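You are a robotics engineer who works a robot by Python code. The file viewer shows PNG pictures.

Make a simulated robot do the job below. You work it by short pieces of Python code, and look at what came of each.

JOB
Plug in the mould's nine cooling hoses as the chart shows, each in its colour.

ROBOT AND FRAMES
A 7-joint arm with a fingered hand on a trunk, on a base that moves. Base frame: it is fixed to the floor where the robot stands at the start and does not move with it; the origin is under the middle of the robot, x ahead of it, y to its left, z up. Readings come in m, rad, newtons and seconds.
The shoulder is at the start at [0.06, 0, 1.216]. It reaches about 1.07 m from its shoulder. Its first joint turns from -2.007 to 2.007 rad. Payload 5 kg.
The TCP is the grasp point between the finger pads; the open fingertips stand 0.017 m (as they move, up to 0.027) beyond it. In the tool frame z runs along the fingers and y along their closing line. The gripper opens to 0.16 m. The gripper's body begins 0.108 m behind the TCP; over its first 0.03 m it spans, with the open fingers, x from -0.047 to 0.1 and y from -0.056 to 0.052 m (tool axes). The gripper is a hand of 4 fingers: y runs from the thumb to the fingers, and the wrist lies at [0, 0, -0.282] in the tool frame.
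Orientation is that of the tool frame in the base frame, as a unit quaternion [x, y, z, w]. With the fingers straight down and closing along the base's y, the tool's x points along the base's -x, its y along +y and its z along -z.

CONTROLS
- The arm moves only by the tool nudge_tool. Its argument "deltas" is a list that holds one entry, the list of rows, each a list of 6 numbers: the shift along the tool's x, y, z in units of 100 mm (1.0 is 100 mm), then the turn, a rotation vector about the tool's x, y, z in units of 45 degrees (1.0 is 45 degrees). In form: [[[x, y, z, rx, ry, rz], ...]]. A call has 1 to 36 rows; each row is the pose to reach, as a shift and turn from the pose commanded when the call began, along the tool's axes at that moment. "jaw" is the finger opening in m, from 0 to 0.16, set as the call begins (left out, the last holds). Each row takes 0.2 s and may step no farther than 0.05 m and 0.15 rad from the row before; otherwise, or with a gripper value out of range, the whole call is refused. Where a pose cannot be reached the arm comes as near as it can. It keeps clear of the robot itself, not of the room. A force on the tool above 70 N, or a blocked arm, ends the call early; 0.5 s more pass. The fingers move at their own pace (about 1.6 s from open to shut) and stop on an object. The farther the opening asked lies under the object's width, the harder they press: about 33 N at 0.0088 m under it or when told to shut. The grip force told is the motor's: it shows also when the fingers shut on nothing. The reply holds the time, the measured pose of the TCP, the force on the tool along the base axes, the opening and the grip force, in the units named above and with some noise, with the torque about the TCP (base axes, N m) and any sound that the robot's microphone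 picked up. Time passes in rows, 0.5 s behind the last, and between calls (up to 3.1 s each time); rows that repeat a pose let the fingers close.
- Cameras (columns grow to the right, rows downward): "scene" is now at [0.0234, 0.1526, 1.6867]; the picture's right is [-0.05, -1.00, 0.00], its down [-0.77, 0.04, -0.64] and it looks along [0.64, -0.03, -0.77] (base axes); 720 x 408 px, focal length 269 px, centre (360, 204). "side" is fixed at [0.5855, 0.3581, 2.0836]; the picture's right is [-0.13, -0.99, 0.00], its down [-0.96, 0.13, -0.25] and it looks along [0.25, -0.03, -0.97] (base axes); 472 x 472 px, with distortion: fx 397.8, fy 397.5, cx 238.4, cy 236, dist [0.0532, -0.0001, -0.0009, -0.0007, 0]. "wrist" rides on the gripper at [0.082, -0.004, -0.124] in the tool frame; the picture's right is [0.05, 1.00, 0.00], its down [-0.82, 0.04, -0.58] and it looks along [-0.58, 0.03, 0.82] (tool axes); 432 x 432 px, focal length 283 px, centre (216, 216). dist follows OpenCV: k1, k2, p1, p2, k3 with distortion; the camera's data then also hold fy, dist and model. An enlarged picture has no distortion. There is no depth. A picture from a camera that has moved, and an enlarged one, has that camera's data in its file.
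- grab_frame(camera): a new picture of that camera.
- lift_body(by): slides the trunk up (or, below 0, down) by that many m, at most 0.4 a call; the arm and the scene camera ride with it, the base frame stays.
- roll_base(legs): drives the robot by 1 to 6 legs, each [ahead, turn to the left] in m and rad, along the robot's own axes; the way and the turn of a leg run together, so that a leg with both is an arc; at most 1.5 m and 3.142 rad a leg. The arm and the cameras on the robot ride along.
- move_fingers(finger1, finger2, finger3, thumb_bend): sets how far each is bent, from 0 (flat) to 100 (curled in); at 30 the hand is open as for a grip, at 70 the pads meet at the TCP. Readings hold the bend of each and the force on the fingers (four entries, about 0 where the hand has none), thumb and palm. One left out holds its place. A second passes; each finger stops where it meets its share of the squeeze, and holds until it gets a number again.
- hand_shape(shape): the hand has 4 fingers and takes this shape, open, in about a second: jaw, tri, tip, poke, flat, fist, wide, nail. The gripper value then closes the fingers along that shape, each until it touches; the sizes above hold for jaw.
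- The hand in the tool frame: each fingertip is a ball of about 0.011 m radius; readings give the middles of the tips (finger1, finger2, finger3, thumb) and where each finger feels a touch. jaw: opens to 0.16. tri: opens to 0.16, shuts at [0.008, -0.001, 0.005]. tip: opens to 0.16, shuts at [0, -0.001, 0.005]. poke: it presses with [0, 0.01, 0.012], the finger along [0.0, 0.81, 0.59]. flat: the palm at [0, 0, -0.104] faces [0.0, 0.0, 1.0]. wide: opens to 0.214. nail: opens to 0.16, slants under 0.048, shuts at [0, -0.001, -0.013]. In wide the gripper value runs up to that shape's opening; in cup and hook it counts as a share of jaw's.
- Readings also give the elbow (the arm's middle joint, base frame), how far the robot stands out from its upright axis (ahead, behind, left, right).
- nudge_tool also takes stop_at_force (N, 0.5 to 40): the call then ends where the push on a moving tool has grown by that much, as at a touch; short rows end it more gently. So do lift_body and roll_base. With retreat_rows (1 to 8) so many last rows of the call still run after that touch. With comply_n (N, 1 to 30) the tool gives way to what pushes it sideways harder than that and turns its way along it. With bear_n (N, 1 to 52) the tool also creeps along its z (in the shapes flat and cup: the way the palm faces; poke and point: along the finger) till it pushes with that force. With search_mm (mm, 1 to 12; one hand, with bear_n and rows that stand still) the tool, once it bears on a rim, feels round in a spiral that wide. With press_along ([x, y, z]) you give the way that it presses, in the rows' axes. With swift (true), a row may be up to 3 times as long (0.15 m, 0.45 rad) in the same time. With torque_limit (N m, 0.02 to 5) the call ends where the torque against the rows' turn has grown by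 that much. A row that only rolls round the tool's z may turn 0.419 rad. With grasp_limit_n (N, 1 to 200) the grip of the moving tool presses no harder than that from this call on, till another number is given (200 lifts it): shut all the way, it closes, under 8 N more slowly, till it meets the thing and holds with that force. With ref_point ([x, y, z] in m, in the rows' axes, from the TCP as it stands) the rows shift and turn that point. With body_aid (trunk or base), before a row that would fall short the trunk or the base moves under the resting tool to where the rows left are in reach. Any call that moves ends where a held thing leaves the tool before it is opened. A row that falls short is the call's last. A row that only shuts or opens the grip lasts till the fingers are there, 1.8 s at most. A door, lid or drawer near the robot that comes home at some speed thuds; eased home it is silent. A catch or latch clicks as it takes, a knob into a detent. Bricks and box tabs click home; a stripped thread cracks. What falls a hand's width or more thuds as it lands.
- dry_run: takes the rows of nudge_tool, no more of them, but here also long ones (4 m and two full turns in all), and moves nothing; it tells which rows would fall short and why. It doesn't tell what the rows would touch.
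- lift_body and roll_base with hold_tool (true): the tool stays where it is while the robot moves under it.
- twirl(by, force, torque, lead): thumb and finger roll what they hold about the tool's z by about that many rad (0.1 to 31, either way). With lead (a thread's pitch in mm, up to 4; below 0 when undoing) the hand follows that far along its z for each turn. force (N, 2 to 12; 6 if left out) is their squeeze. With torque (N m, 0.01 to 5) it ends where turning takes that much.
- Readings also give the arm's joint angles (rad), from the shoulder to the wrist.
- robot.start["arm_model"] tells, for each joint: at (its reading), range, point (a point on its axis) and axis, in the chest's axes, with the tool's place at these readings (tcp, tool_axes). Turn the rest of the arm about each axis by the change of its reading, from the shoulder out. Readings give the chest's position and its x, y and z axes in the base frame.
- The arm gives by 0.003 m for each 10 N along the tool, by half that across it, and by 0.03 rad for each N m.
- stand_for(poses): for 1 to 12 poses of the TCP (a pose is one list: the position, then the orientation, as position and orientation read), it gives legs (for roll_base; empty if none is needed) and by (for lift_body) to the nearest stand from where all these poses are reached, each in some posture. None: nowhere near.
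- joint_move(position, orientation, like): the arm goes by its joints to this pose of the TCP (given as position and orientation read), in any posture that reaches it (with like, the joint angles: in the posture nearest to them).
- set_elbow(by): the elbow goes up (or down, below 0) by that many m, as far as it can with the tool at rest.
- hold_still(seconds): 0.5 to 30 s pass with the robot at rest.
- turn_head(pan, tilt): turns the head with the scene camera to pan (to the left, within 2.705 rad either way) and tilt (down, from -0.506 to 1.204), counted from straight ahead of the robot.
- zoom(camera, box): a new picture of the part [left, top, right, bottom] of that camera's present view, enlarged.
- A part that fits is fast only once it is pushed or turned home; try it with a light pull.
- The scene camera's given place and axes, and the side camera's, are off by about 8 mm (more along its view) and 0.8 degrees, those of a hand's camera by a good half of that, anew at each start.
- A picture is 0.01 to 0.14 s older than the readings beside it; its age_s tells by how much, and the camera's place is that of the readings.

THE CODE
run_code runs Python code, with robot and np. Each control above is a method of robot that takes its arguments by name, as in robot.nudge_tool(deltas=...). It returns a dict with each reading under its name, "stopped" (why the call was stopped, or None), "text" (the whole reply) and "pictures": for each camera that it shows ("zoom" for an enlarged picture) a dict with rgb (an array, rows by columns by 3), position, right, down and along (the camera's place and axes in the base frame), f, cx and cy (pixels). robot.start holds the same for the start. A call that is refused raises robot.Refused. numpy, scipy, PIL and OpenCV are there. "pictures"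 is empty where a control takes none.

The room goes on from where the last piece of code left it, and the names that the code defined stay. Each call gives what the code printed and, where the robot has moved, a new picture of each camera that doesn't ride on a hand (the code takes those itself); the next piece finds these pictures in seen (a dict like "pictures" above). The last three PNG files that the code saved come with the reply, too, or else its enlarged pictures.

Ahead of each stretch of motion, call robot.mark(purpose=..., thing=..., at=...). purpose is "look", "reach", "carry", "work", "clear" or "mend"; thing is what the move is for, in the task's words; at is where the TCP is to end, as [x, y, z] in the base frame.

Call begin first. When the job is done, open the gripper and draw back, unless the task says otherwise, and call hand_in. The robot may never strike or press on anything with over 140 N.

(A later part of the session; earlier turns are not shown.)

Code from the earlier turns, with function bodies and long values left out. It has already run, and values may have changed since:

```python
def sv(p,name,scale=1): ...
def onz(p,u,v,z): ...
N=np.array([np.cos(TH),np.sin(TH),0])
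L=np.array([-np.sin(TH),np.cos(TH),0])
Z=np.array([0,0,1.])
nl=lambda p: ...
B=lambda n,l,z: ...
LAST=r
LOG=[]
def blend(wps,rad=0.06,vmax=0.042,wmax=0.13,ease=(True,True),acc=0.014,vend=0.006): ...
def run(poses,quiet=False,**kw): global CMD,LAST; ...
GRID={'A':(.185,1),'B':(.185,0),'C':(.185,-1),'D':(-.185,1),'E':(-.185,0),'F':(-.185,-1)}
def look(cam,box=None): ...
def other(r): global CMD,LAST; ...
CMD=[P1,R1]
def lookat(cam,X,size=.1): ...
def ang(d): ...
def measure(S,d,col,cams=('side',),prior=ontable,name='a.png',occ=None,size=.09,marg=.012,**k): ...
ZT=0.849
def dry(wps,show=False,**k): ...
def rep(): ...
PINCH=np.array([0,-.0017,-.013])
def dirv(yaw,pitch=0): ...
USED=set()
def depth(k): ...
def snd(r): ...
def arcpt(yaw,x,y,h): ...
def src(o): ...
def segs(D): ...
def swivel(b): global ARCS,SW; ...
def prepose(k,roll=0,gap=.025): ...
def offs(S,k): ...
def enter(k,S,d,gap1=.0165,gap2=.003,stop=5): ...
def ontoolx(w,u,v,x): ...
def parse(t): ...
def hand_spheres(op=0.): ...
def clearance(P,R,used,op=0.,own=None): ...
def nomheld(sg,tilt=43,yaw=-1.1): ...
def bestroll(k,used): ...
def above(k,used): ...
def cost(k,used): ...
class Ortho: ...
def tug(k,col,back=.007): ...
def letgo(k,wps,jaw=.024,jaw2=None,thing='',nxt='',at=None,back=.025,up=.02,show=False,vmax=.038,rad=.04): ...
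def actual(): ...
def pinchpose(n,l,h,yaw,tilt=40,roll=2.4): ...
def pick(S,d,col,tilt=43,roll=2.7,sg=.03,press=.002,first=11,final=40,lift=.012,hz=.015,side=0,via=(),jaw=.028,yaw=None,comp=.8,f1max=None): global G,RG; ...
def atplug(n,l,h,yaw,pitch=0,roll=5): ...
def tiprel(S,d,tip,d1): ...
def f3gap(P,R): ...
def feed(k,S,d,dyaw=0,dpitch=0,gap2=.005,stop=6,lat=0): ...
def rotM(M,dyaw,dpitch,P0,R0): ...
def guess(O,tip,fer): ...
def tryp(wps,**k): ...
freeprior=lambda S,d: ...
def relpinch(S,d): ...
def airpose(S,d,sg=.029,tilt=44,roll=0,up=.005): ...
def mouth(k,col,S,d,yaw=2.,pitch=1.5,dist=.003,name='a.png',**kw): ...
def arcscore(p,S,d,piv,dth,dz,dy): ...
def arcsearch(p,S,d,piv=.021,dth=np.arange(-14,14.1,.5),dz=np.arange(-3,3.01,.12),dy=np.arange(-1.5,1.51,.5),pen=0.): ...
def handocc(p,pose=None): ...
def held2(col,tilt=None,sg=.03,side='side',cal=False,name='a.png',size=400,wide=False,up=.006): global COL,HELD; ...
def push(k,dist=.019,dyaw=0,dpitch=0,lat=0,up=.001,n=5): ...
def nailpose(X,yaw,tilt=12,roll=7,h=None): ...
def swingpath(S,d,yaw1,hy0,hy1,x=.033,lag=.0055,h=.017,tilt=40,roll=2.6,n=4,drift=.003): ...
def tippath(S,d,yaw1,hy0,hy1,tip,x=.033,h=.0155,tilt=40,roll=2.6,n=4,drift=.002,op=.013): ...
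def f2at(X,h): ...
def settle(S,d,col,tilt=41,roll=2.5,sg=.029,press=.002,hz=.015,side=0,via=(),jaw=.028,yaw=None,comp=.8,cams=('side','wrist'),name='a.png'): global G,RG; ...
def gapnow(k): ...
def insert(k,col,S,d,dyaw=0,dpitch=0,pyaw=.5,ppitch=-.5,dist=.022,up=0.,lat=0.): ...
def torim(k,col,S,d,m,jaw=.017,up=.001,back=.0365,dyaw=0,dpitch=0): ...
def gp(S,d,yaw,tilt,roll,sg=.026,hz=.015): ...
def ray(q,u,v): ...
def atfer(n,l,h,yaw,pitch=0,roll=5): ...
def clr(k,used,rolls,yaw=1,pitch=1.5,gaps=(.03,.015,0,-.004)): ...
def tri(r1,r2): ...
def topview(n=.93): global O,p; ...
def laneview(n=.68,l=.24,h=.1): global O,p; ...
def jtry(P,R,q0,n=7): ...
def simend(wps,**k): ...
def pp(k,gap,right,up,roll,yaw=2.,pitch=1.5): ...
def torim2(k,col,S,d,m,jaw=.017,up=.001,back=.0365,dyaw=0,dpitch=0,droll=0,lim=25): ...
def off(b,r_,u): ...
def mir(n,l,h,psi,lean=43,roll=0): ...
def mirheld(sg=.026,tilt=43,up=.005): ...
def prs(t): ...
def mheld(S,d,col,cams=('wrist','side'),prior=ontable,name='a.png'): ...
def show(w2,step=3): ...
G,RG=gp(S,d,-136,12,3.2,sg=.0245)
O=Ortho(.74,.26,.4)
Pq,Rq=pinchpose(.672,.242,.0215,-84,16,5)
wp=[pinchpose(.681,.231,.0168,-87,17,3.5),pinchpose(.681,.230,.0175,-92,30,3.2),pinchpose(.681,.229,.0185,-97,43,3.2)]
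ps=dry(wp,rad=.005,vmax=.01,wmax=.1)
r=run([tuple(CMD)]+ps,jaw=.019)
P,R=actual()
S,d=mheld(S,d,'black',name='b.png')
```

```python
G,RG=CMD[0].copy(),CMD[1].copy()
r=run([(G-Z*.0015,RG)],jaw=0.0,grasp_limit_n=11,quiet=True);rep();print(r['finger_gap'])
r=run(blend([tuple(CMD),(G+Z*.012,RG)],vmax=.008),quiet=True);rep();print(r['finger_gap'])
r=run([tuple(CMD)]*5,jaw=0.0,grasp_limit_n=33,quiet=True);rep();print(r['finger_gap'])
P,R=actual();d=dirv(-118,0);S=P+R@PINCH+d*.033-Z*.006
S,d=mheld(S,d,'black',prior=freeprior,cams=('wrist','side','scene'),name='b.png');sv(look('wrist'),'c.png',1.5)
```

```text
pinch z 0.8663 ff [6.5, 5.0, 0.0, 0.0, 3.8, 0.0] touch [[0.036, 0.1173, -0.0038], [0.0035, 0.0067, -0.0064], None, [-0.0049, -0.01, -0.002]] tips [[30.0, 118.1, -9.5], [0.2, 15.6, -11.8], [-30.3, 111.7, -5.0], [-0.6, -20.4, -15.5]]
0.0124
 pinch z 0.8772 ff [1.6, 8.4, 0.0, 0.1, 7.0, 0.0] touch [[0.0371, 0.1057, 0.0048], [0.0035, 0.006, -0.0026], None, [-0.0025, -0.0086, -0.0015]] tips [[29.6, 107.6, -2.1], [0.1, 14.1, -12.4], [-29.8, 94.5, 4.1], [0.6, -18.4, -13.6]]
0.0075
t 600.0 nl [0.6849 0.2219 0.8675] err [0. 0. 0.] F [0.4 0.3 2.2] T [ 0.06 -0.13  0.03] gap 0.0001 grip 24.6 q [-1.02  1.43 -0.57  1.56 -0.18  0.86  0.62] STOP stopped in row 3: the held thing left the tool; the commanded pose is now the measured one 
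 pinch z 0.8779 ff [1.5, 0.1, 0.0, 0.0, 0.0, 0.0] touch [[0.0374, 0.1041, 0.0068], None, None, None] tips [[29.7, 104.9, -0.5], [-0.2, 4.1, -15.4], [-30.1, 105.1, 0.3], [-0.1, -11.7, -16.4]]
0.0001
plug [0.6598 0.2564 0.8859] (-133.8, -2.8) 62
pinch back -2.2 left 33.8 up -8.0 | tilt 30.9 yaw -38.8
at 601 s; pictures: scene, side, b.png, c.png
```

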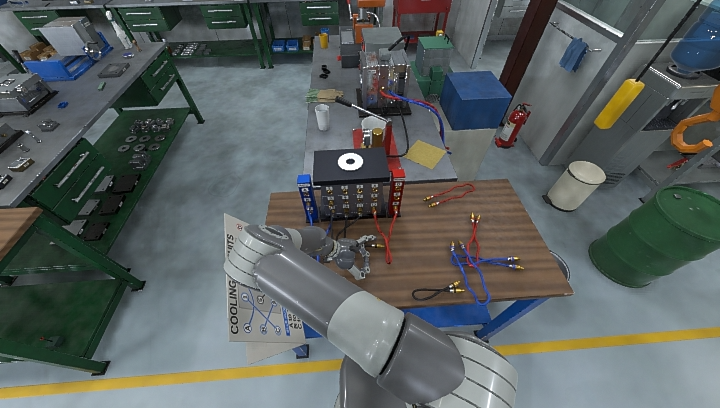

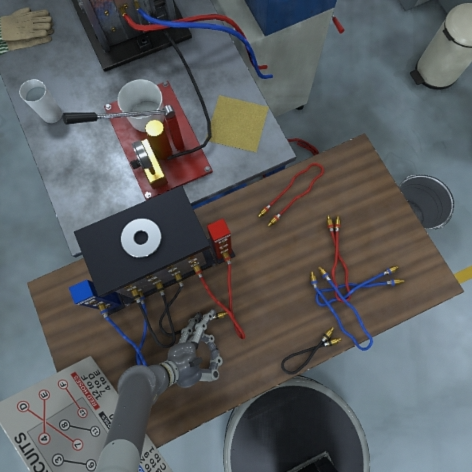

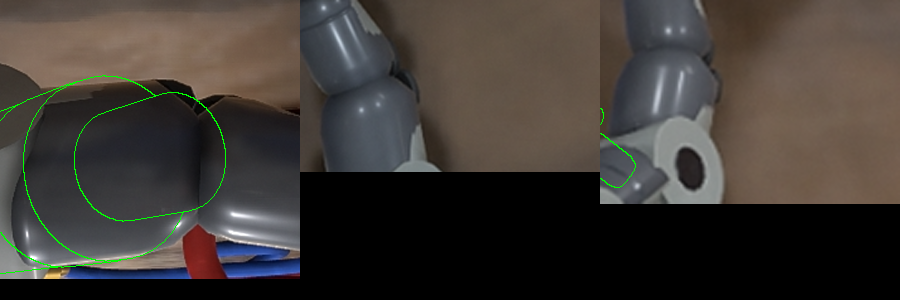

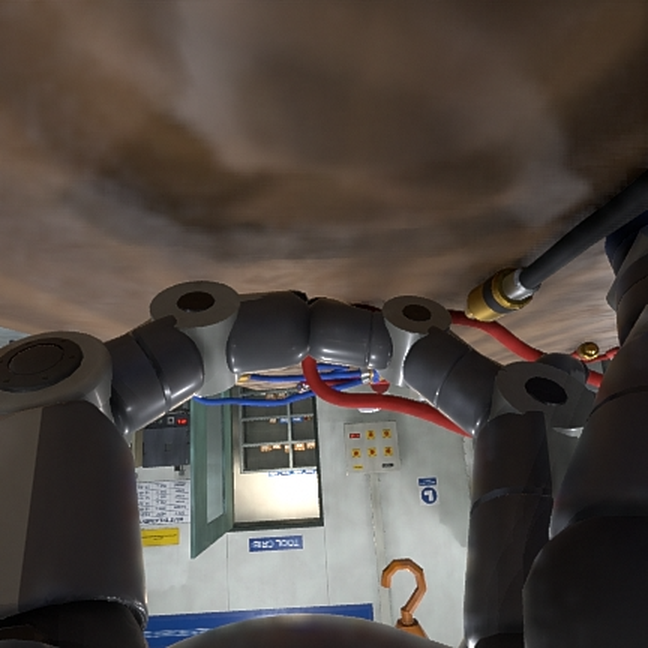

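```python
O=Ortho(.75,.23,.3);O.show('b.png');p=lookat('scene',B(.76,.23,ZT+.02),.3);sv(p,'a.png');P,R=actual()
for t in LAST['fingertips']: print(nl(P+R@np.array(t)).round(4))
w=look('wrist')
for u,v in [(470,315),(525,280),(580,235),(640,190)]: print(nl(onz(w,u/1.5,v/1.5,ZT+.008)).round(3))
```

```text
[0.7924 0.2356 0.8602]
[0.6882 0.2327 0.8802]
[0.7844 0.1916 0.8999]
[0.6725 0.2348 0.8791]
[0.769 0.125 0.857]
[0.773 0.19  0.857]
[0.77  0.238 0.857]
[0.77  0.265 0.857]
at 601 s; pictures: b.png, a.png
```

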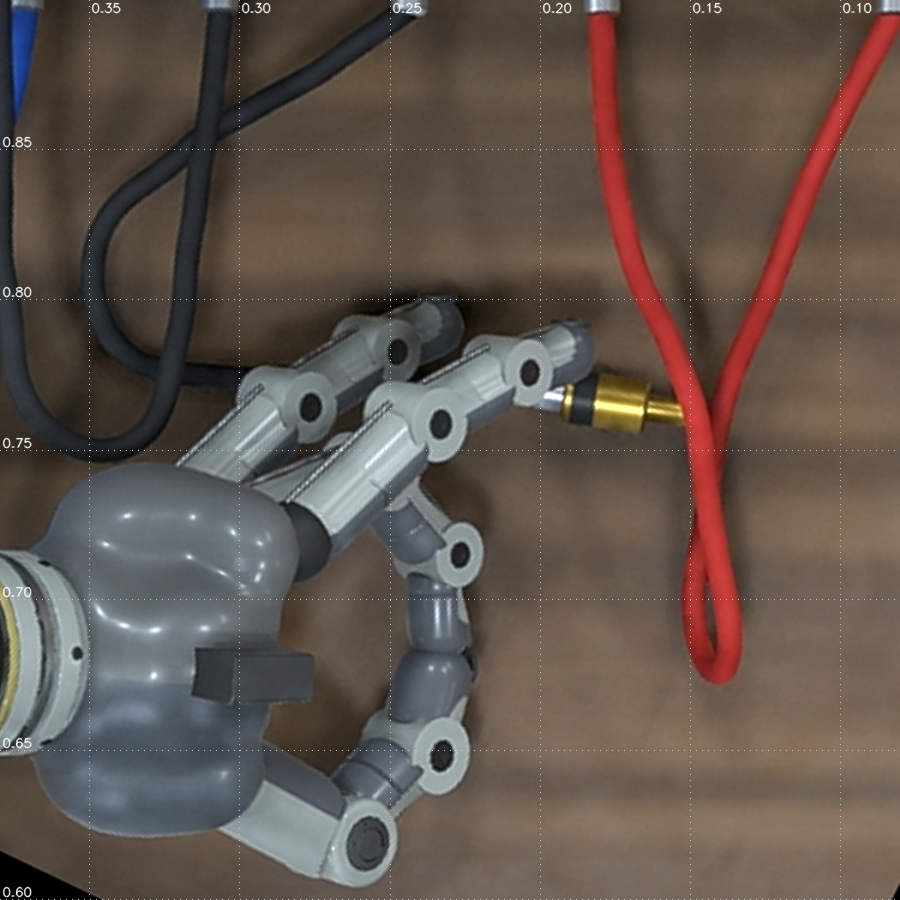

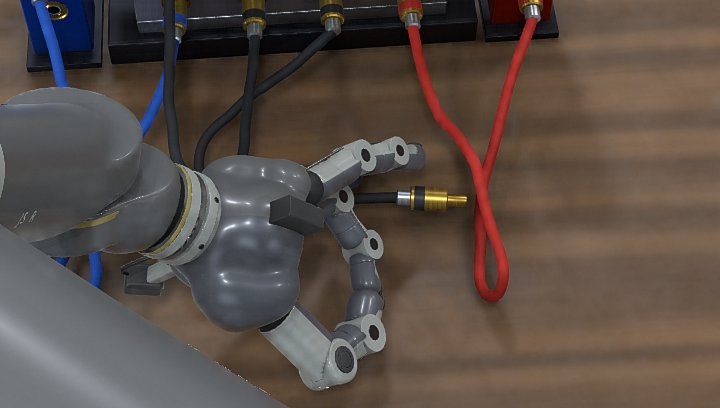

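```python
S,d=guess(O,(690,410),(540,398))
S,d,im=measure(S,d,'black',cams=('side','scene'),occ=handocc,name='a.png');d=dirv(ang(d)[0],0)
G,RG=gp(S,d,-92,15,3.4,sg=.020)
robot.mark(purpose='mend',thing='free plug of black hose 11-8',at=G.tolist())
wp=[pinchpose(.685,.228,.06,-96,36,4),pinchpose(.72,.21,.10,-93,20,3.4),(G+Z*.075+L*.012-N*.006,RG)]
r=run(dry(wp,rad=.03,vmax=.03),jaw=.028);rep()
S,d,im=measure(S,d,'black',cams=('wrist',),occ=handocc,name='a.png');d=dirv(ang(d)[0],0)
G,RG=gp(S,d,-92,15,3.4,sg=.020)
O.show('b.png',hands=[(G,RG,.014)],hmax=.08);sv(look('wrist'),'c.png',1.5)
print([(round(float(a)*1e3,1),str(b)) for a,b in clearance(G,RG,USED,.014) if 'bench' not in b][:4])
```

```text
plug [0.7643 0.1642 0.8585] (-98.6, -0.1) 259
t 602.8 nl [0.7635 0.1931 0.9279] err [-0.7822  0.5295  1.1748] F [ 0.7 -0.  -0.8] T [-0.03  0.02 -0.01] gap 0.0276 grip 0.0 q [-0.54  1.04 -0.33  1.77 -0.1   0.4   0.28]  
 pinch z 0.9395 ff [0.0, 0.0, 0.0, 0.0, 0.0, 0.0] touch None tips [[29.9, 124.1, -14.1], [0.7, 23.8, -12.6], [-30.7, 125.5, -14.8], [-0.7, -27.6, -13.9]]
plug [0.766  0.1628 0.8578] (-98.5, -0.4) 187
[(5.8, 'f1-base'), (8.6, 'f3-12'), (14.9, 'f1-11'), (15.8, 'f1-face')]
at 603 s; pictures: scene, side, a.png, b.png, c.png
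```

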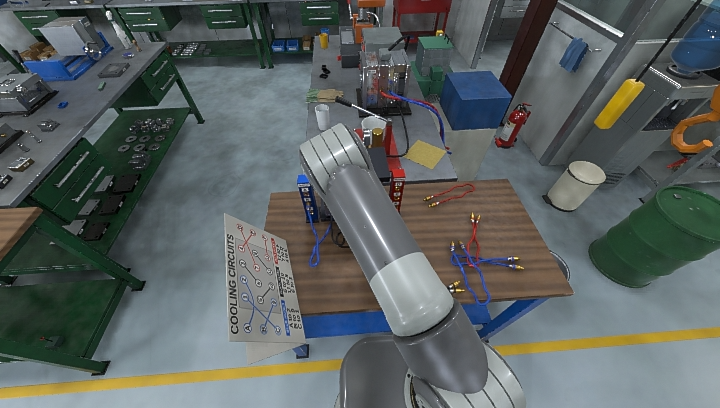

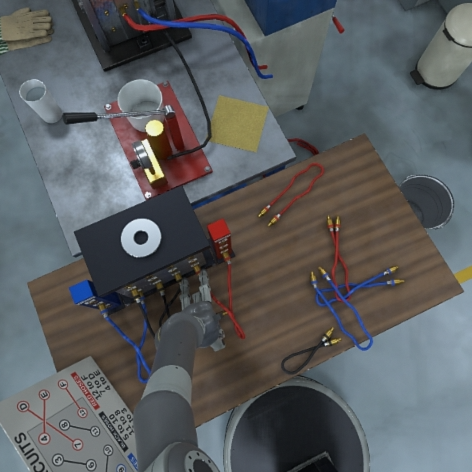

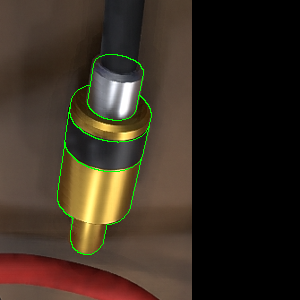

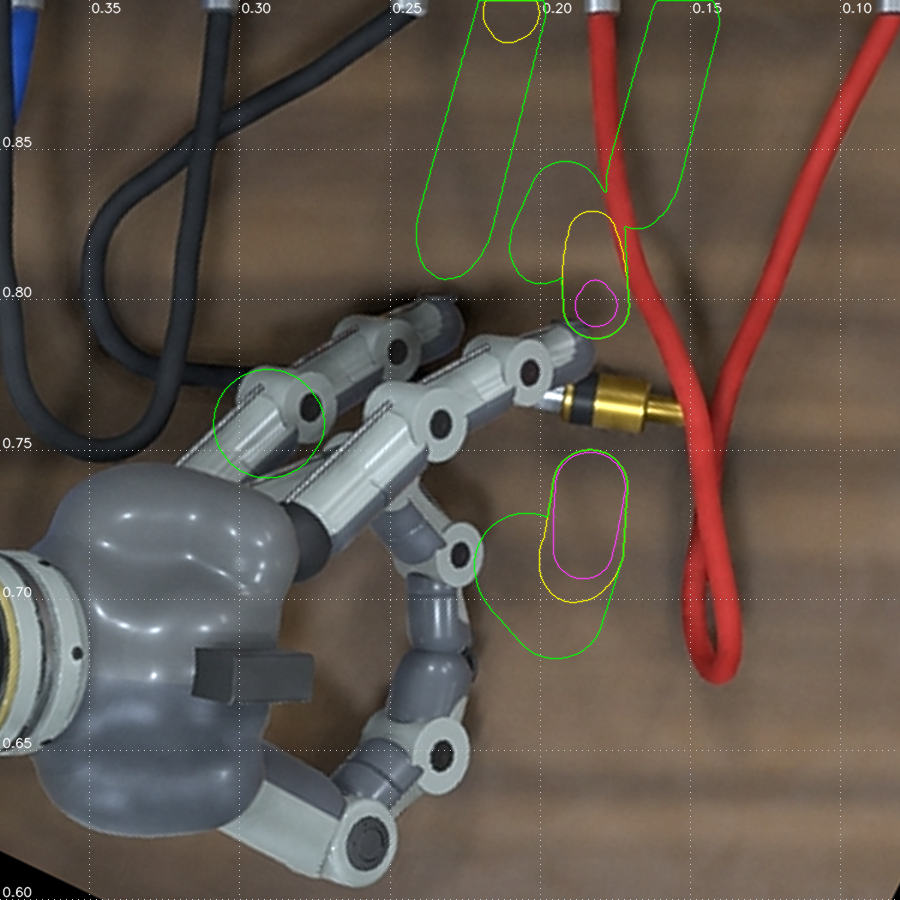

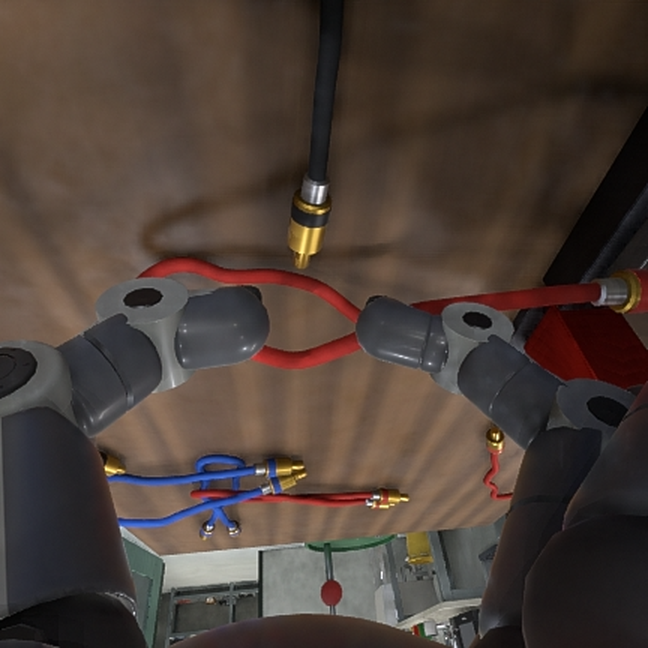

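```python
G,RG=gp(S,d,-94,15,3.4,sg=.0195,hz=.0142)
print([[(round(float(a)*1e3,1),str(b)) for a,b in clearance(G+Z*z,RG,USED,.014) if 'bench' not in b][:2] for z in (0,.02,.04,.06)])
ok,S,d=settle(S,d,'black',tilt=15,roll=3.4,sg=.0195,press=.0005,hz=.0142,yaw=-94,via=[(G+Z*.055+L*.002-N*.002,RG),(G+Z*.03+L*.002,RG)],cams=('wrist',))
sv(look('wrist'),'c.png',1.5);sv(lookat('side',B(.80,.2,ZT+.03),.3),'b.png')
```

```text
[[(4.9, 'f1-base'), (12.7, 'f3-12')], [(11.7, 'f1-12'), (12.1, 'f1-11')], [(5.0, 'f1-12'), (12.8, 'f1-11')], [(11.2, 'f1-12'), (14.9, 'f1-face')]]
t 604.5 nl [0.7691 0.1773 0.8528] err [-2.894  -0.067   2.3748] F [-1.9  0.6  5.8] T [0.02 0.15 0.03] gap 0.028 grip 0.0 q [-0.48  1.22 -0.31  1.65 -0.07  0.35  0.32]  
 pinch z 0.8639 ff [0.1, 0.0, 0.1, 0.0, 5.8, 0.0] touch [None, None, None, [0.008, -0.0273, -0.0029]] tips [[29.9, 124.1, -14.1], [0.7, 23.8, -12.6], [-30.7, 125.5, -14.8], [0.0, -26.2, -15.0]]
plug [0.7649 0.1631 0.8575] (-98.4, -0.9) 265
pinch back 18.5 left -1.4 up 6.5 | tilt 15.4 yaw -5.5
ok True
at 604 s; pictures: scene, side, a.png, c.png, b.png
```

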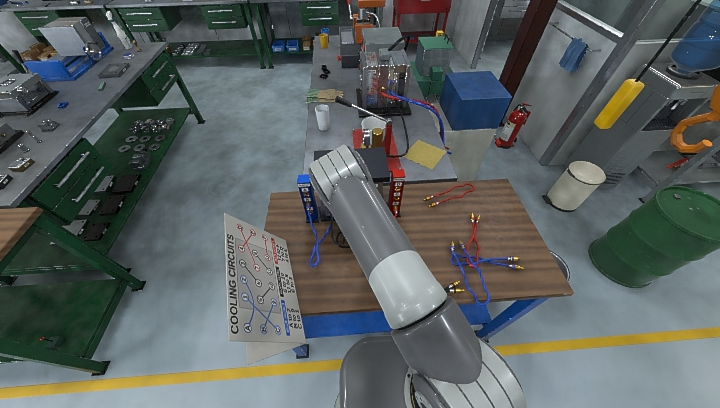

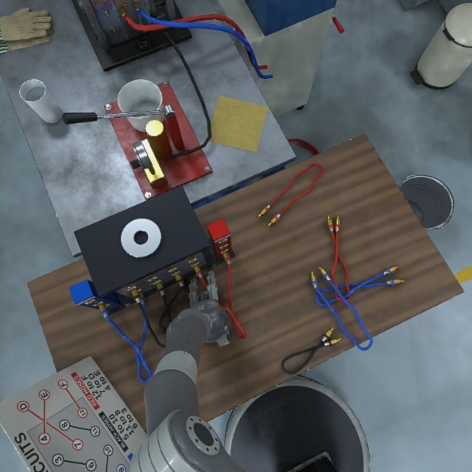

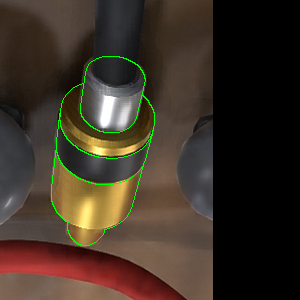

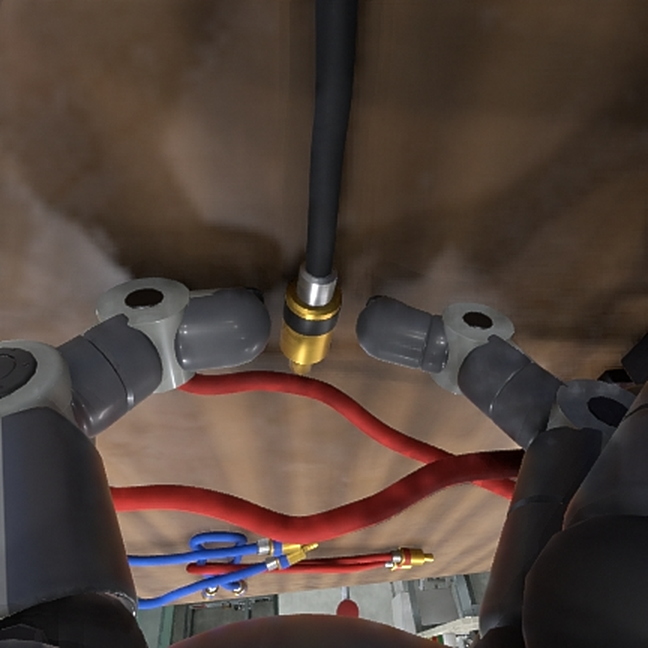

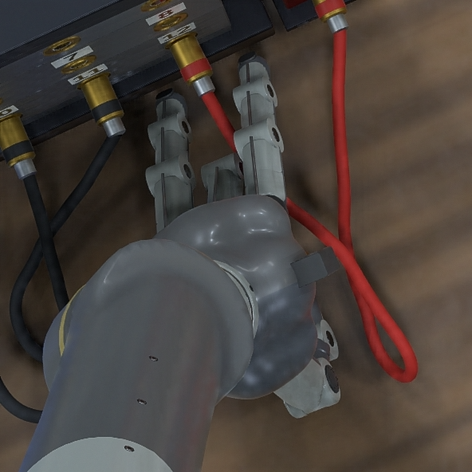

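```python
r=run([tuple(CMD)]*2,jaw=0.0,grasp_limit_n=11,quiet=True);rep();print(r['finger_gap'],r['bend'])
assert .006<r['finger_gap']<.019 and r['finger forces'][1]>2
Pq,Rq=pinchpose(.683,.222,.026,-95,18,4)
robot.mark(purpose='carry',thing='free plug of black hose 11-8',at=Pq.tolist())
r=run(dry([(G+Z*.02+L*.004-N*.004,RG),pinchpose(.755,.193,.068,-94,15,4),pinchpose(.71,.22,.06,-95,16,4),(Pq,Rq)],rad=.015,vmax=.02));rep()
P,R=actual();d=dirv(-100,0);S=P+R@PINCH+d*.019-Z*.006
S,d=mheld(S,d,'black',prior=freeprior,cams=('wrist','side'),name='a.png')
sv(look('wrist'),'c.png',1.5);O=Ortho(.74,.26,.4);O.show('b.png')
```

```text
pinch z 0.8645 ff [1.3, 8.7, 0.1, 0.0, 11.7, 0.0] touch [[0.0327, 0.1103, 0.0046], [0.0012, 0.0068, -0.0099], None, [0.0003, -0.0134, -0.0098]] tips [[30.7, 111.0, -4.4], [0.7, 13.9, -12.1], [-29.9, 110.4, -3.1], [-0.4, -19.8, -15.3]]
0.0114 [14.0, 73.0, 14.0, 57.0]
t 608.5 nl [0.6849 0.2176 0.8654] err [-1.068  -0.1323  2.4497] F [ 1.6 -0.2  0.7] T [ 0.06 -0.09 -0.1 ] gap 0.007 grip 11.0 q [-0.74  1.17 -0.38  1.88  0.02  0.24  0.5 ]  
 pinch z 0.8766 ff [0.1, 10.9, 0.0, 0.0, 11.4, 0.0] touch [None, [0.001, 0.006, -0.004], None, [-0.0047, -0.0113, -0.0028]] tips [[29.6, 93.8, 3.9], [0.6, 12.9, -11.2], [-29.7, 97.3, 2.7], [0.1, -18.7, -13.5]]
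plug [0.6799 0.204  0.8719] (-97.5, 17.2) 176
pinch back 16.2 left -0.9 up 10.3 | tilt 0.8 yaw -1.1
at 609 s; pictures: scene, side, a.png, c.png, b.png
```

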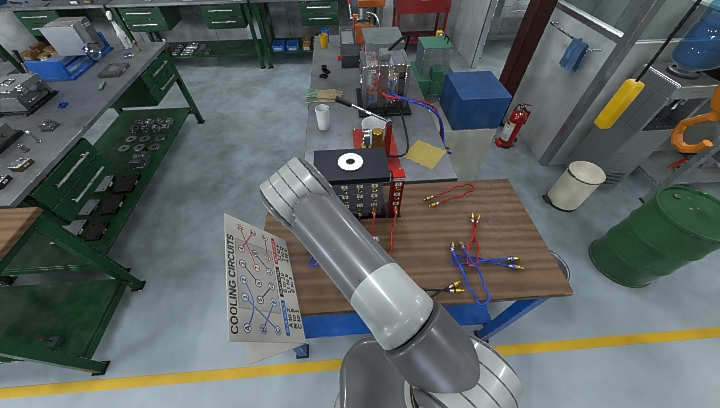

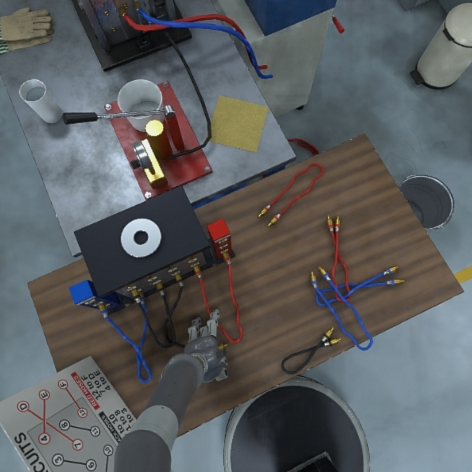

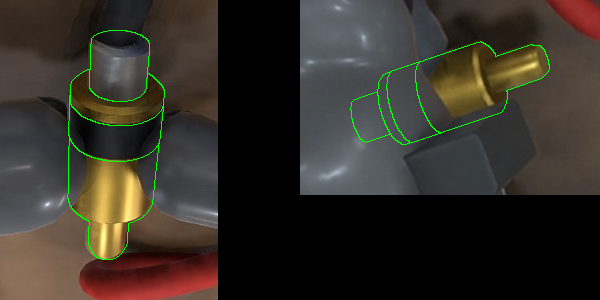

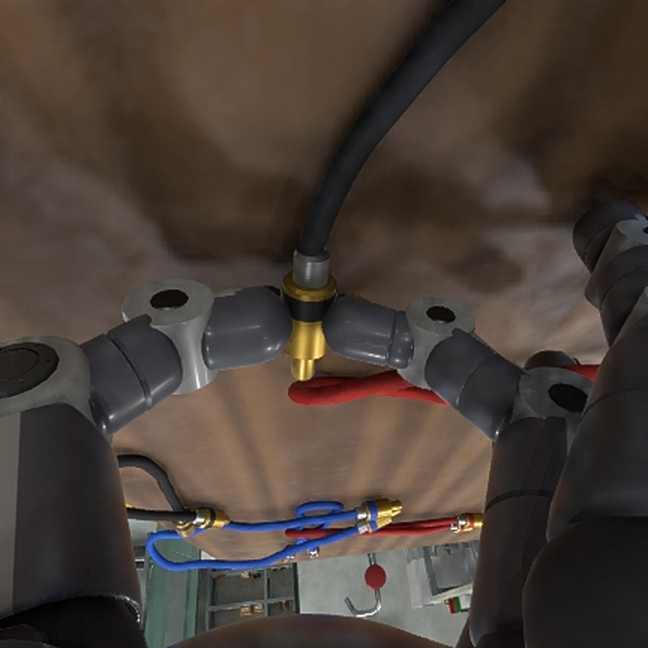

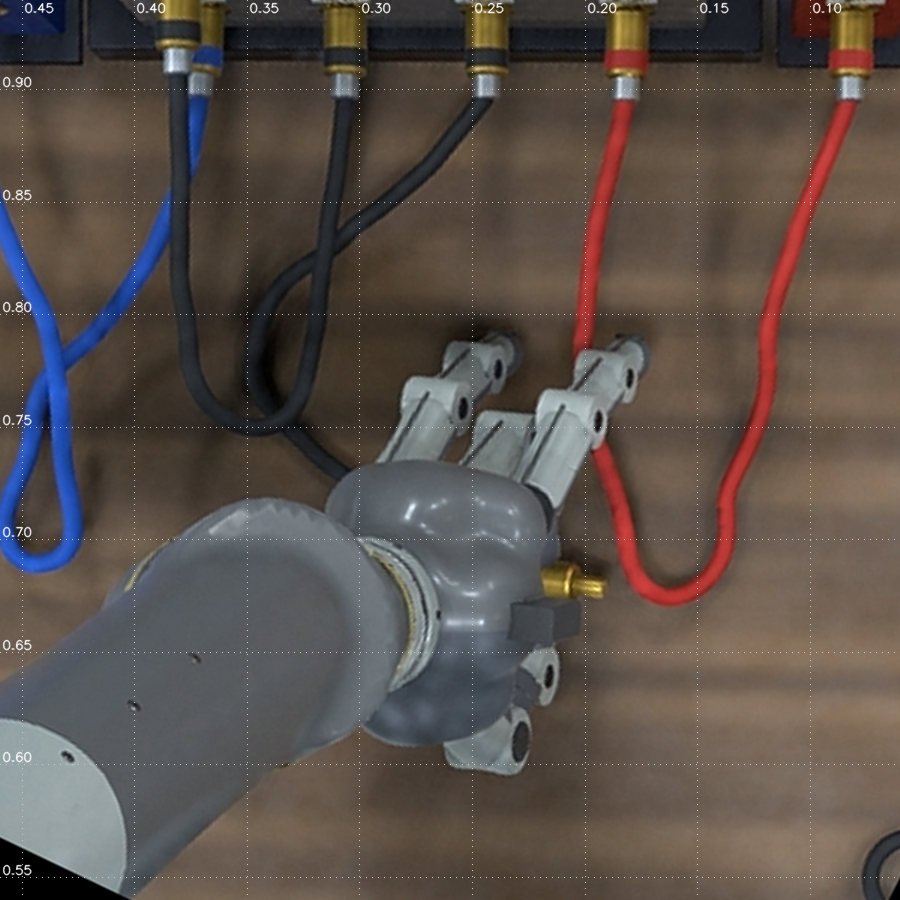

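```python
wp=[pinchpose(.683,.225,.0145,-95,18,3.6),pinchpose(.683,.228,.015,-95,30,3.4),pinchpose(.683,.231,.0165,-95,43,3.4)]
ps=dry(wp,rad=.004,vmax=.006,wmax=.08)
r=run(ps+[ps[-1]],jaw=.011,grasp_limit_n=3);rep()
P,R=actual();d=dirv(-100,0);S=P+R@PINCH+d*.023;S[2]=ZT+.009
S,d=mheld(S,d,'black',prior=freeprior,cams=('wrist','side','scene'),name='a.png');sv(look('wrist'),'c.png',1.5);O=Ortho(.74,.26,.4);O.show('b.png')
```

```text
t 610.9 nl [0.6847 0.2219 0.8588] err [-0.5467 -0.1042  2.5586] F [ 2.1 -1.3  3.6] T [ 0.15 -0.42 -0.18] gap 0.014 grip 3.3 q [-1.05  1.47 -0.6   1.56 -0.13  0.81  0.6 ]  
 pinch z 0.8676 ff [3.1, 4.0, 0.0, 0.1, 3.4, 0.0] touch [[0.0358, 0.1178, -0.0045], [0.0028, 0.0098, -0.0111], None, [-0.0069, -0.0106, -0.0018]] tips [[29.9, 119.5, -9.6], [0.2, 18.6, -10.6], [-30.1, 115.4, -7.1], [-0.4, -19.8, -13.5]]
plug [0.68   0.2111 0.8611] (-109.8, -1.6) 915
pinch back 19.6 left -3.7 up 6.3 | tilt 40.2 yaw -16.8
at 612 s; pictures: scene, side, a.png, c.png, b.png
```

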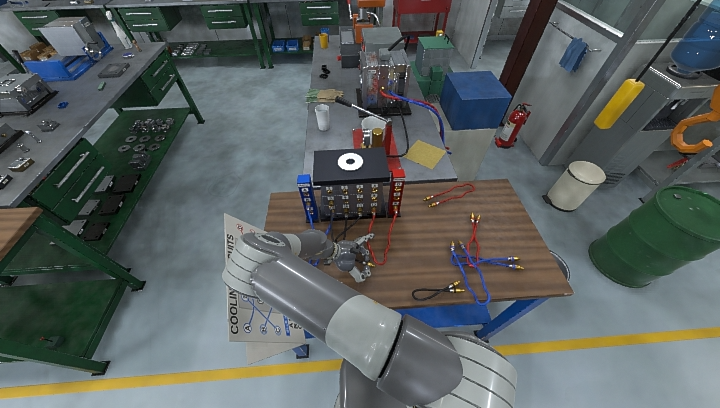

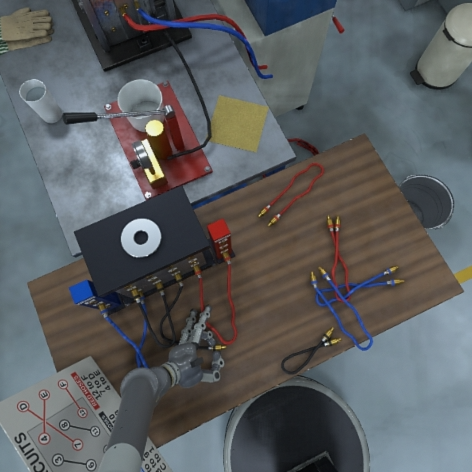

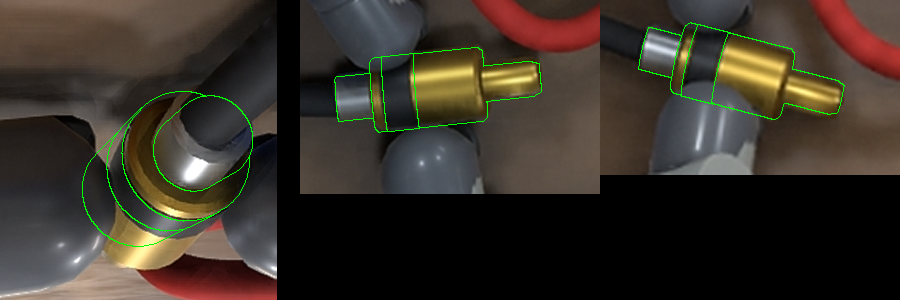

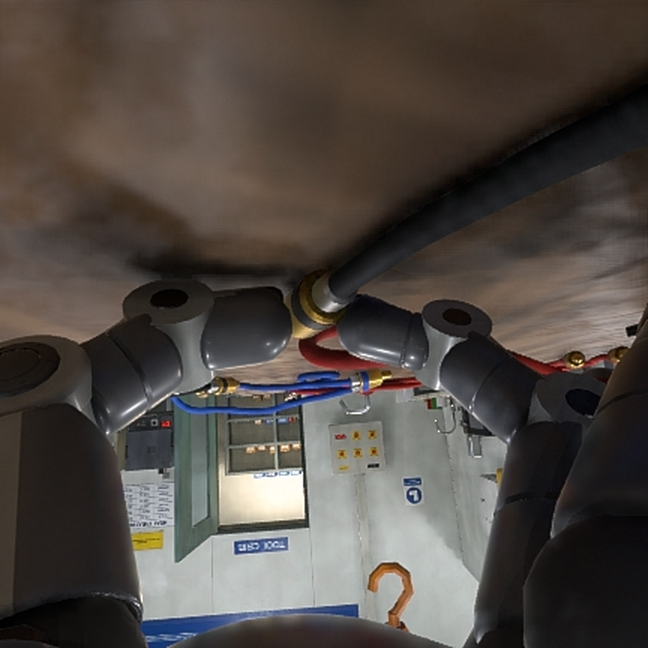

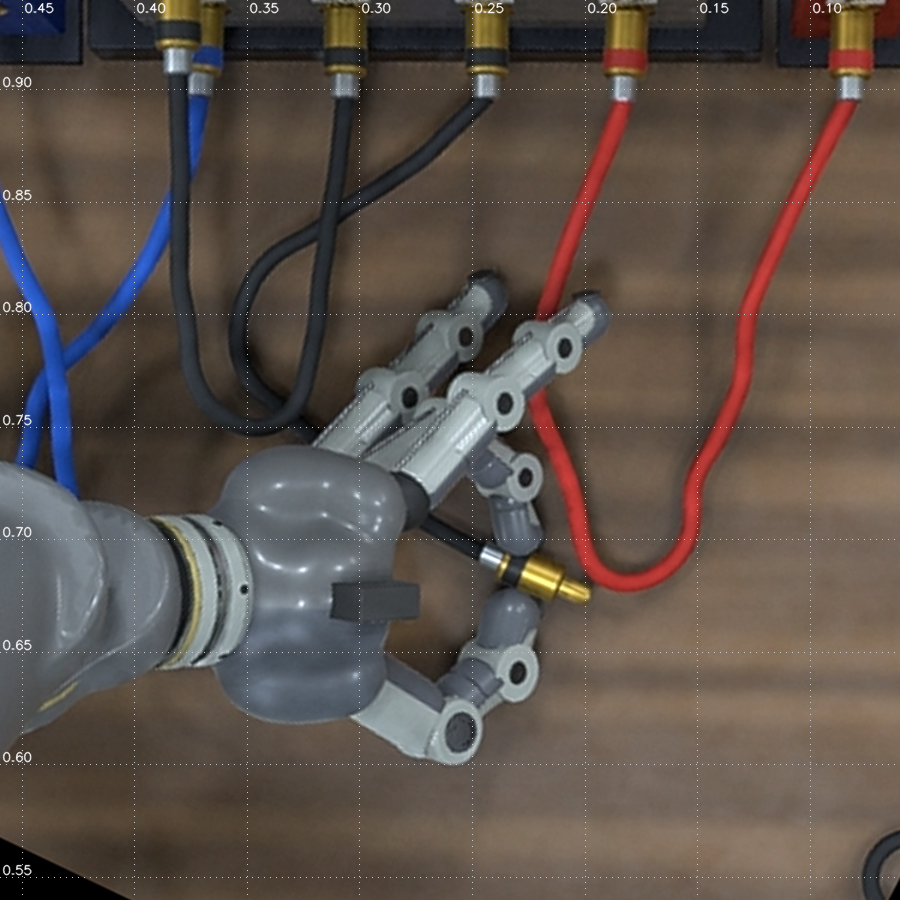

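```python
best=None
for pit in (10,20,30):
    d=dirv(-110,pit);S0=P+R@PINCH+d*.02-Z*.007
    S_,d_,im=measure(S0,d,'black',cams=('wrist','side','scene'),occ=handocc,prior=freeprior,name='a%d.png'%pit);relpinch(S_,d_)
print(LAST['text'])
```

```text
plug [0.68   0.211  0.8589] (-112.6, -2.1) 869
pinch back 19.7 left -4.7 up 8.3 | tilt 39.6 yaw -19.6
plug [0.6801 0.211  0.8587] (-112.2, -2.4) 867
pinch back 19.7 left -4.7 up 8.4 | tilt 40.0 yaw -19.3
plug [0.68   0.2109 0.8588] (-112.4, -2.2) 823
pinch back 19.7 left -4.8 up 8.4 | tilt 39.7 yaw -19.5
time: 610.9
position: [0.5826, 0.4226, 0.8588]
orientation: [0.584, 0.724, -0.179, 0.32]
force: [2.4, -0.6, 3.6]
wrist_torque: [0.27, -0.35, -0.18]
finger_gap: 0.014
grasp_force: 3.3
shape: nail
bend: [5.0, 71.0, 11.0, 58.0]
finger forces: [3.1, 4.0, 0.0, 0.1, 3.4, 0.0]
fingertips: [[0.0299, 0.1195, -0.0096], [0.0002, 0.0186, -0.0106], [-0.0301, 0.1154, -0.0071], [-0.0004, -0.0198, -0.0135]]
touch: [[0.0358, 0.1178, -0.0045], [0.0028, 0.0098, -0.0111], -, [-0.0069, -0.0106, -0.0018]]
joint angles: [-1.047, 1.466, -0.595, 1.56, -0.133, 0.813, 0.599]
elbow: [0.281, 0.5737, 1.3818]
joints allow a turn about the tool's z of: [2.269, -4.189]
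trunk travel left (down, up): [-0.984, 0.006]
robot x, y, heading: [0.1153, 0.1833, 0.3]
stands out: [0.656, 0.302, 0.405, 0.345]
chest position: [0.1155, 0.1828, 1.3754]
chest axes: [[0.9553, 0.2957, 0.0], [-0.2957, 0.9553, -0.0001], [-0.0001, 0.0001, 1.0]]
head pan, tilt: [-0.051, 0.876]
at 612 s; pictures: a10.png, a20.png, a30.png
```

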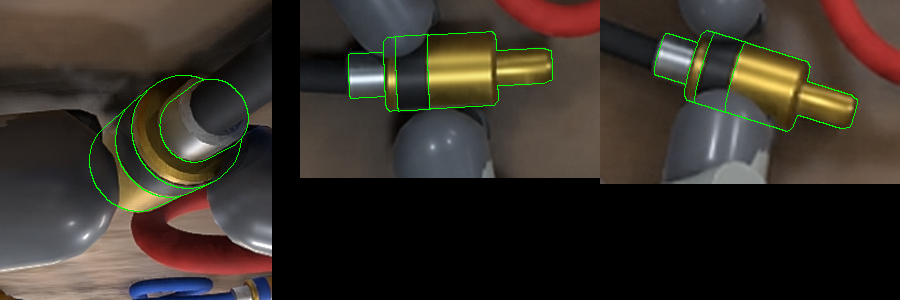

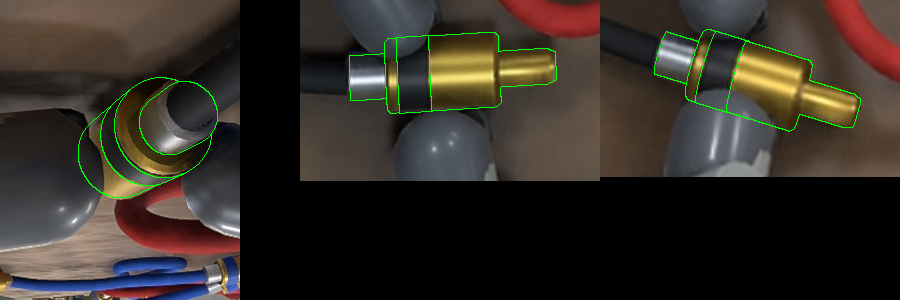

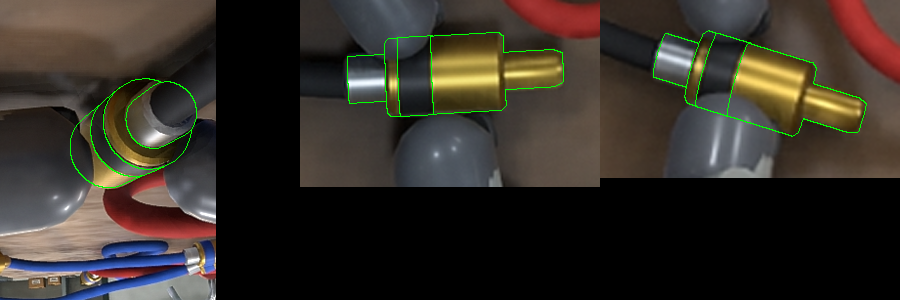

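```python
S,d=S_,d_
G,RG=pinchpose(.683,.233,.0125,-99,43,3.6)
r=run(dry([(G,RG)],vmax=.004,wmax=.05),quiet=True);rep()
r=run([tuple(CMD)]*2,jaw=0.0,grasp_limit_n=11,quiet=True);rep();print(r['finger_gap'])
r=run(blend([tuple(CMD),(G+Z*.016,RG)],vmax=.008),quiet=True);rep();print(r['finger_gap'])
P,R=actual();d=dirv(-108,0);S=P+R@PINCH+d*.021-Z*.006
S,d=mheld(S,d,'black',prior=freeprior,cams=('wrist','side','scene'),name='a.png');sv(look('wrist'),'c.png',1.5);O=Ortho(.74,.26,.4);O.show('b.png')
```

```text
pinch z 0.8663 ff [5.4, 5.2, 0.1, 0.0, 2.9, 0.0] touch [[0.0366, 0.1191, -0.0034], [0.0039, 0.0106, -0.0114], None, [-0.0071, -0.0097, -0.0019]] tips [[29.9, 120.3, -10.4], [-0.2, 18.2, -12.3], [-30.1, 113.7, -6.4], [-0.5, -19.5, -14.2]]
 pinch z 0.8656 ff [5.9, 8.8, 0.1, 0.0, 8.5, 0.0] touch [[0.0359, 0.1173, -0.0045], [0.0029, 0.0094, -0.0103], None, [-0.0061, -0.0092, -0.0017]] tips [[30.4, 119.4, -9.8], [-0.8, 16.9, -13.6], [-29.7, 102.2, 1.2], [0.4, -18.3, -14.7]]
0.0123
 pinch z 0.8774 ff [0.7, 8.1, 0.1, 0.0, 7.6, 0.1] touch [[0.0371, 0.1062, 0.0058], [0.0045, 0.0081, -0.0065], None, [-0.0042, -0.0091, -0.0028]] tips [[30.0, 107.0, -0.9], [-0.8, 16.9, -13.6], [-30.1, 100.4, 3.4], [0.4, -18.3, -14.7]]
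0.0116
plug [0.6807 0.2119 0.8707] (-104.3, 1.0) 782
pinch back 21.1 left -3.1 up 7.2 | tilt 41.2 yaw -7.2
at 615 s; pictures: scene, side, a.png, c.png, b.png
```

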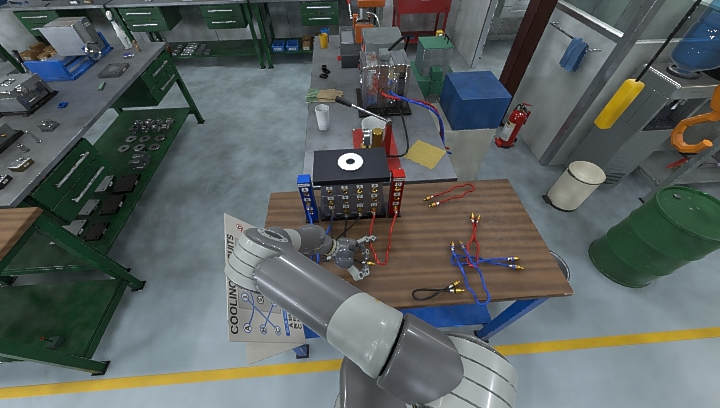

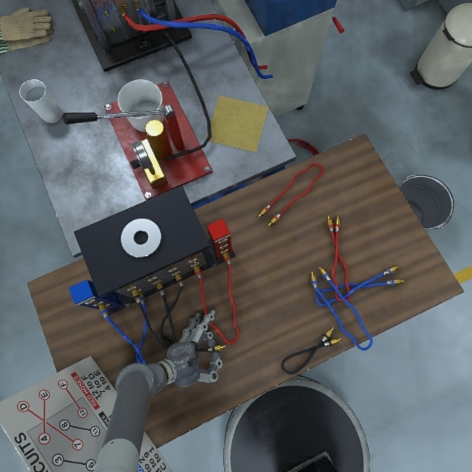

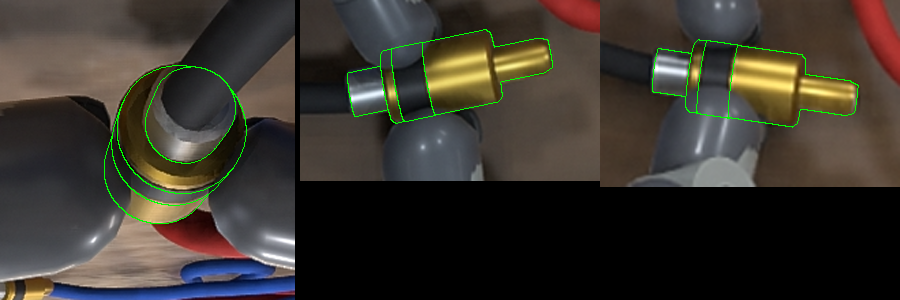

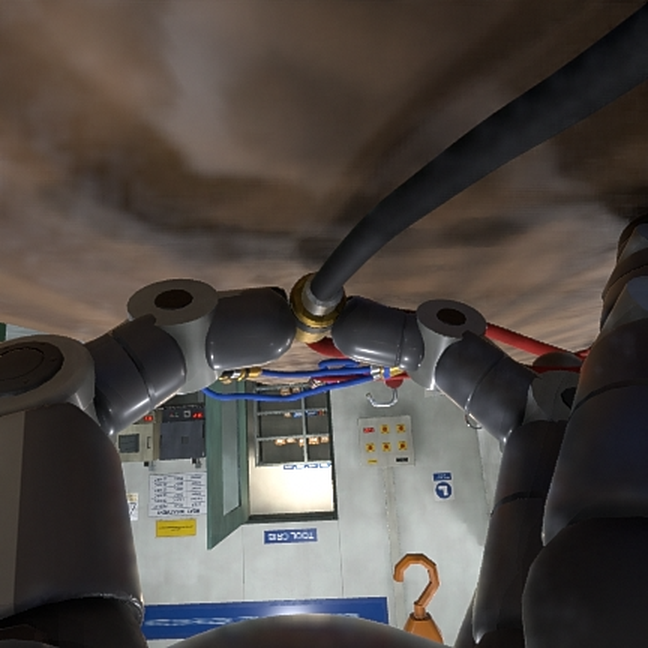

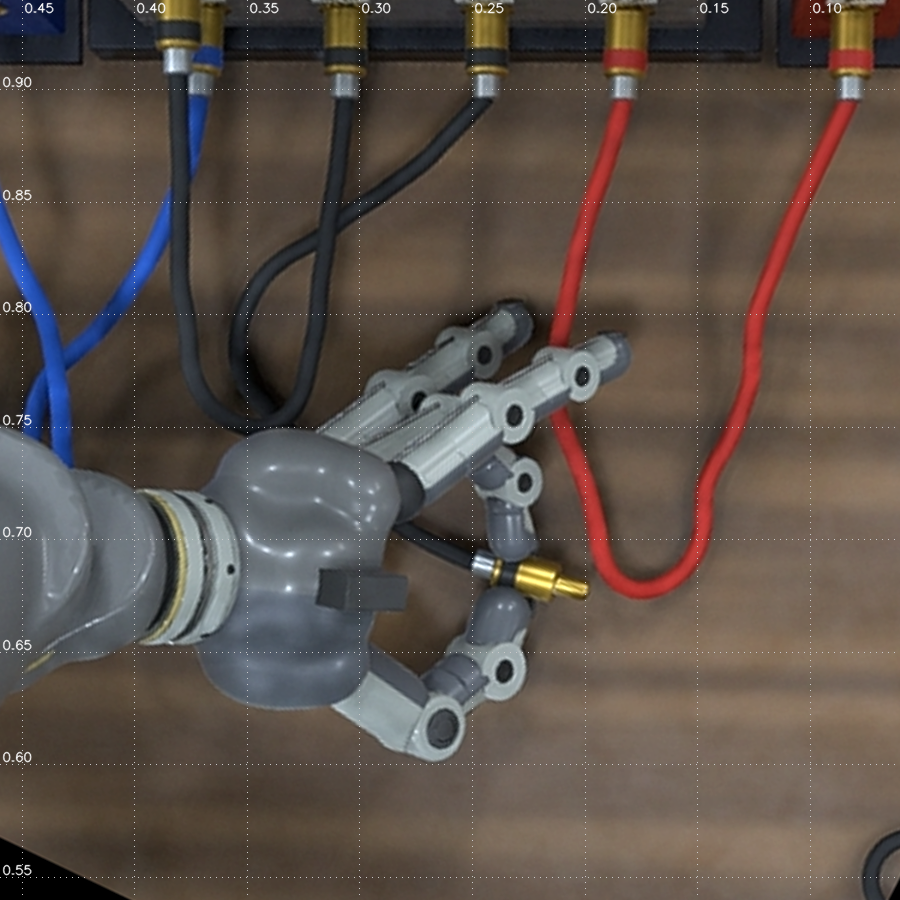

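```python
r=run([tuple(CMD)]*5,jaw=0.0,grasp_limit_n=30,quiet=True);rep();print(r['finger_gap'])
assert not r['stopped'] and r['finger forces'][1]>15
r=other(robot.move_fingers(finger1=0,finger3=0));rep()
S,d,im=held2('black',tilt=41,sg=.022,name='a.png',wide=True)
k8=[k for k in GRID if str(k)=='8'][0];print(repr(k8))
clr(k8,USED,(-10,0,10,20),yaw=1)
wp=[atfer(.645,.195,.055,-92,0,6),atfer(.655,.165,.15,-45,0,5),atfer(.75,.17,.15,0,1,3),pp(k8,.045,0,.004,3,1.5)]
show(wp)
```

```text
pinch z 0.8779 ff [2.3, 25.5, 0.1, 0.1, 24.7, 0.0] touch [[0.0359, 0.1018, 0.0084], [0.0028, 0.0087, -0.0038], None, [-0.0024, -0.0095, -0.0012]] tips [[29.7, 102.6, 0.4], [0.1, 16.1, -10.3], [-29.8, 95.9, 4.1], [-0.3, -17.2, -13.2]]
0.0071
 pinch z 0.8771 ff [0.0, 25.4, 0.0, 0.0, 24.6, 0.0] touch [None, [0.0034, 0.0091, -0.0028], None, [-0.0022, -0.0088, -0.001]] tips [[29.2, 121.1, -12.4], [0.1, 16.1, -10.3], [-30.3, 124.0, -14.0], [-0.3, -17.2, -13.2]]
Traceback (most recent call last):
  File "code305", line 4, in <module>
    S,d,im=held2('black',tilt=41,sg=.022,name='a.png',wide=True)
           ~~~~~^^^^^^^^^^^^^^^^^^^^^^^^^^^^^^^^^^^^^^^^^^^^^^^^
  File "code139", line 39, in held2
    S,d,info=arcsearch(pw,S,d,piv=.024,dth=np.arange(-14,(30.1 if wide else 14.1),.5),dz=np.arange(-4.5,4.51,.12),dy=np.arange(-2,2.01,.5),pen=.05)
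             ~~~~~~~~~^^^^^^^^^^^^^^^^^^^^^^^^^^^^^^^^^^^^^^^^^^^^^^^^^^^^^^^^^^^^^^^^^^^^^^^^^^^^^^^^^^^^^^^^^^^^^^^^^^^^^^^^^^^^^^^^^^^^^^^^^^^^^
  File "code139", line 21, in arcsearch
    A,C,y,up0=arcscore(p,S,d,piv,dth,dz,dy);A=A-pen*np.abs(dth)[:,None,None]
              ~~~~~~~~^^^^^^^^^^^^^^^^^^^^^
  File "code139", line 4, in arcscore
    cv_={'b':np.array([0,.1,-1.]),'r':np.array([-.1,1.,-.2]),'k':np.array([-.55,-.1,-.83])}[COL]
        ~~~~~~~~~~~~~~~~~~~~~~~~~~~~~~~~~~~~~~~~~~~~~~~~~~~~~~~~~~~~~~~~~~~~~~~~~~~~~~~~~~~^^^^^
KeyError: 'black'
at 617 s; pictures: scene, side, 2385_zoom.png
```

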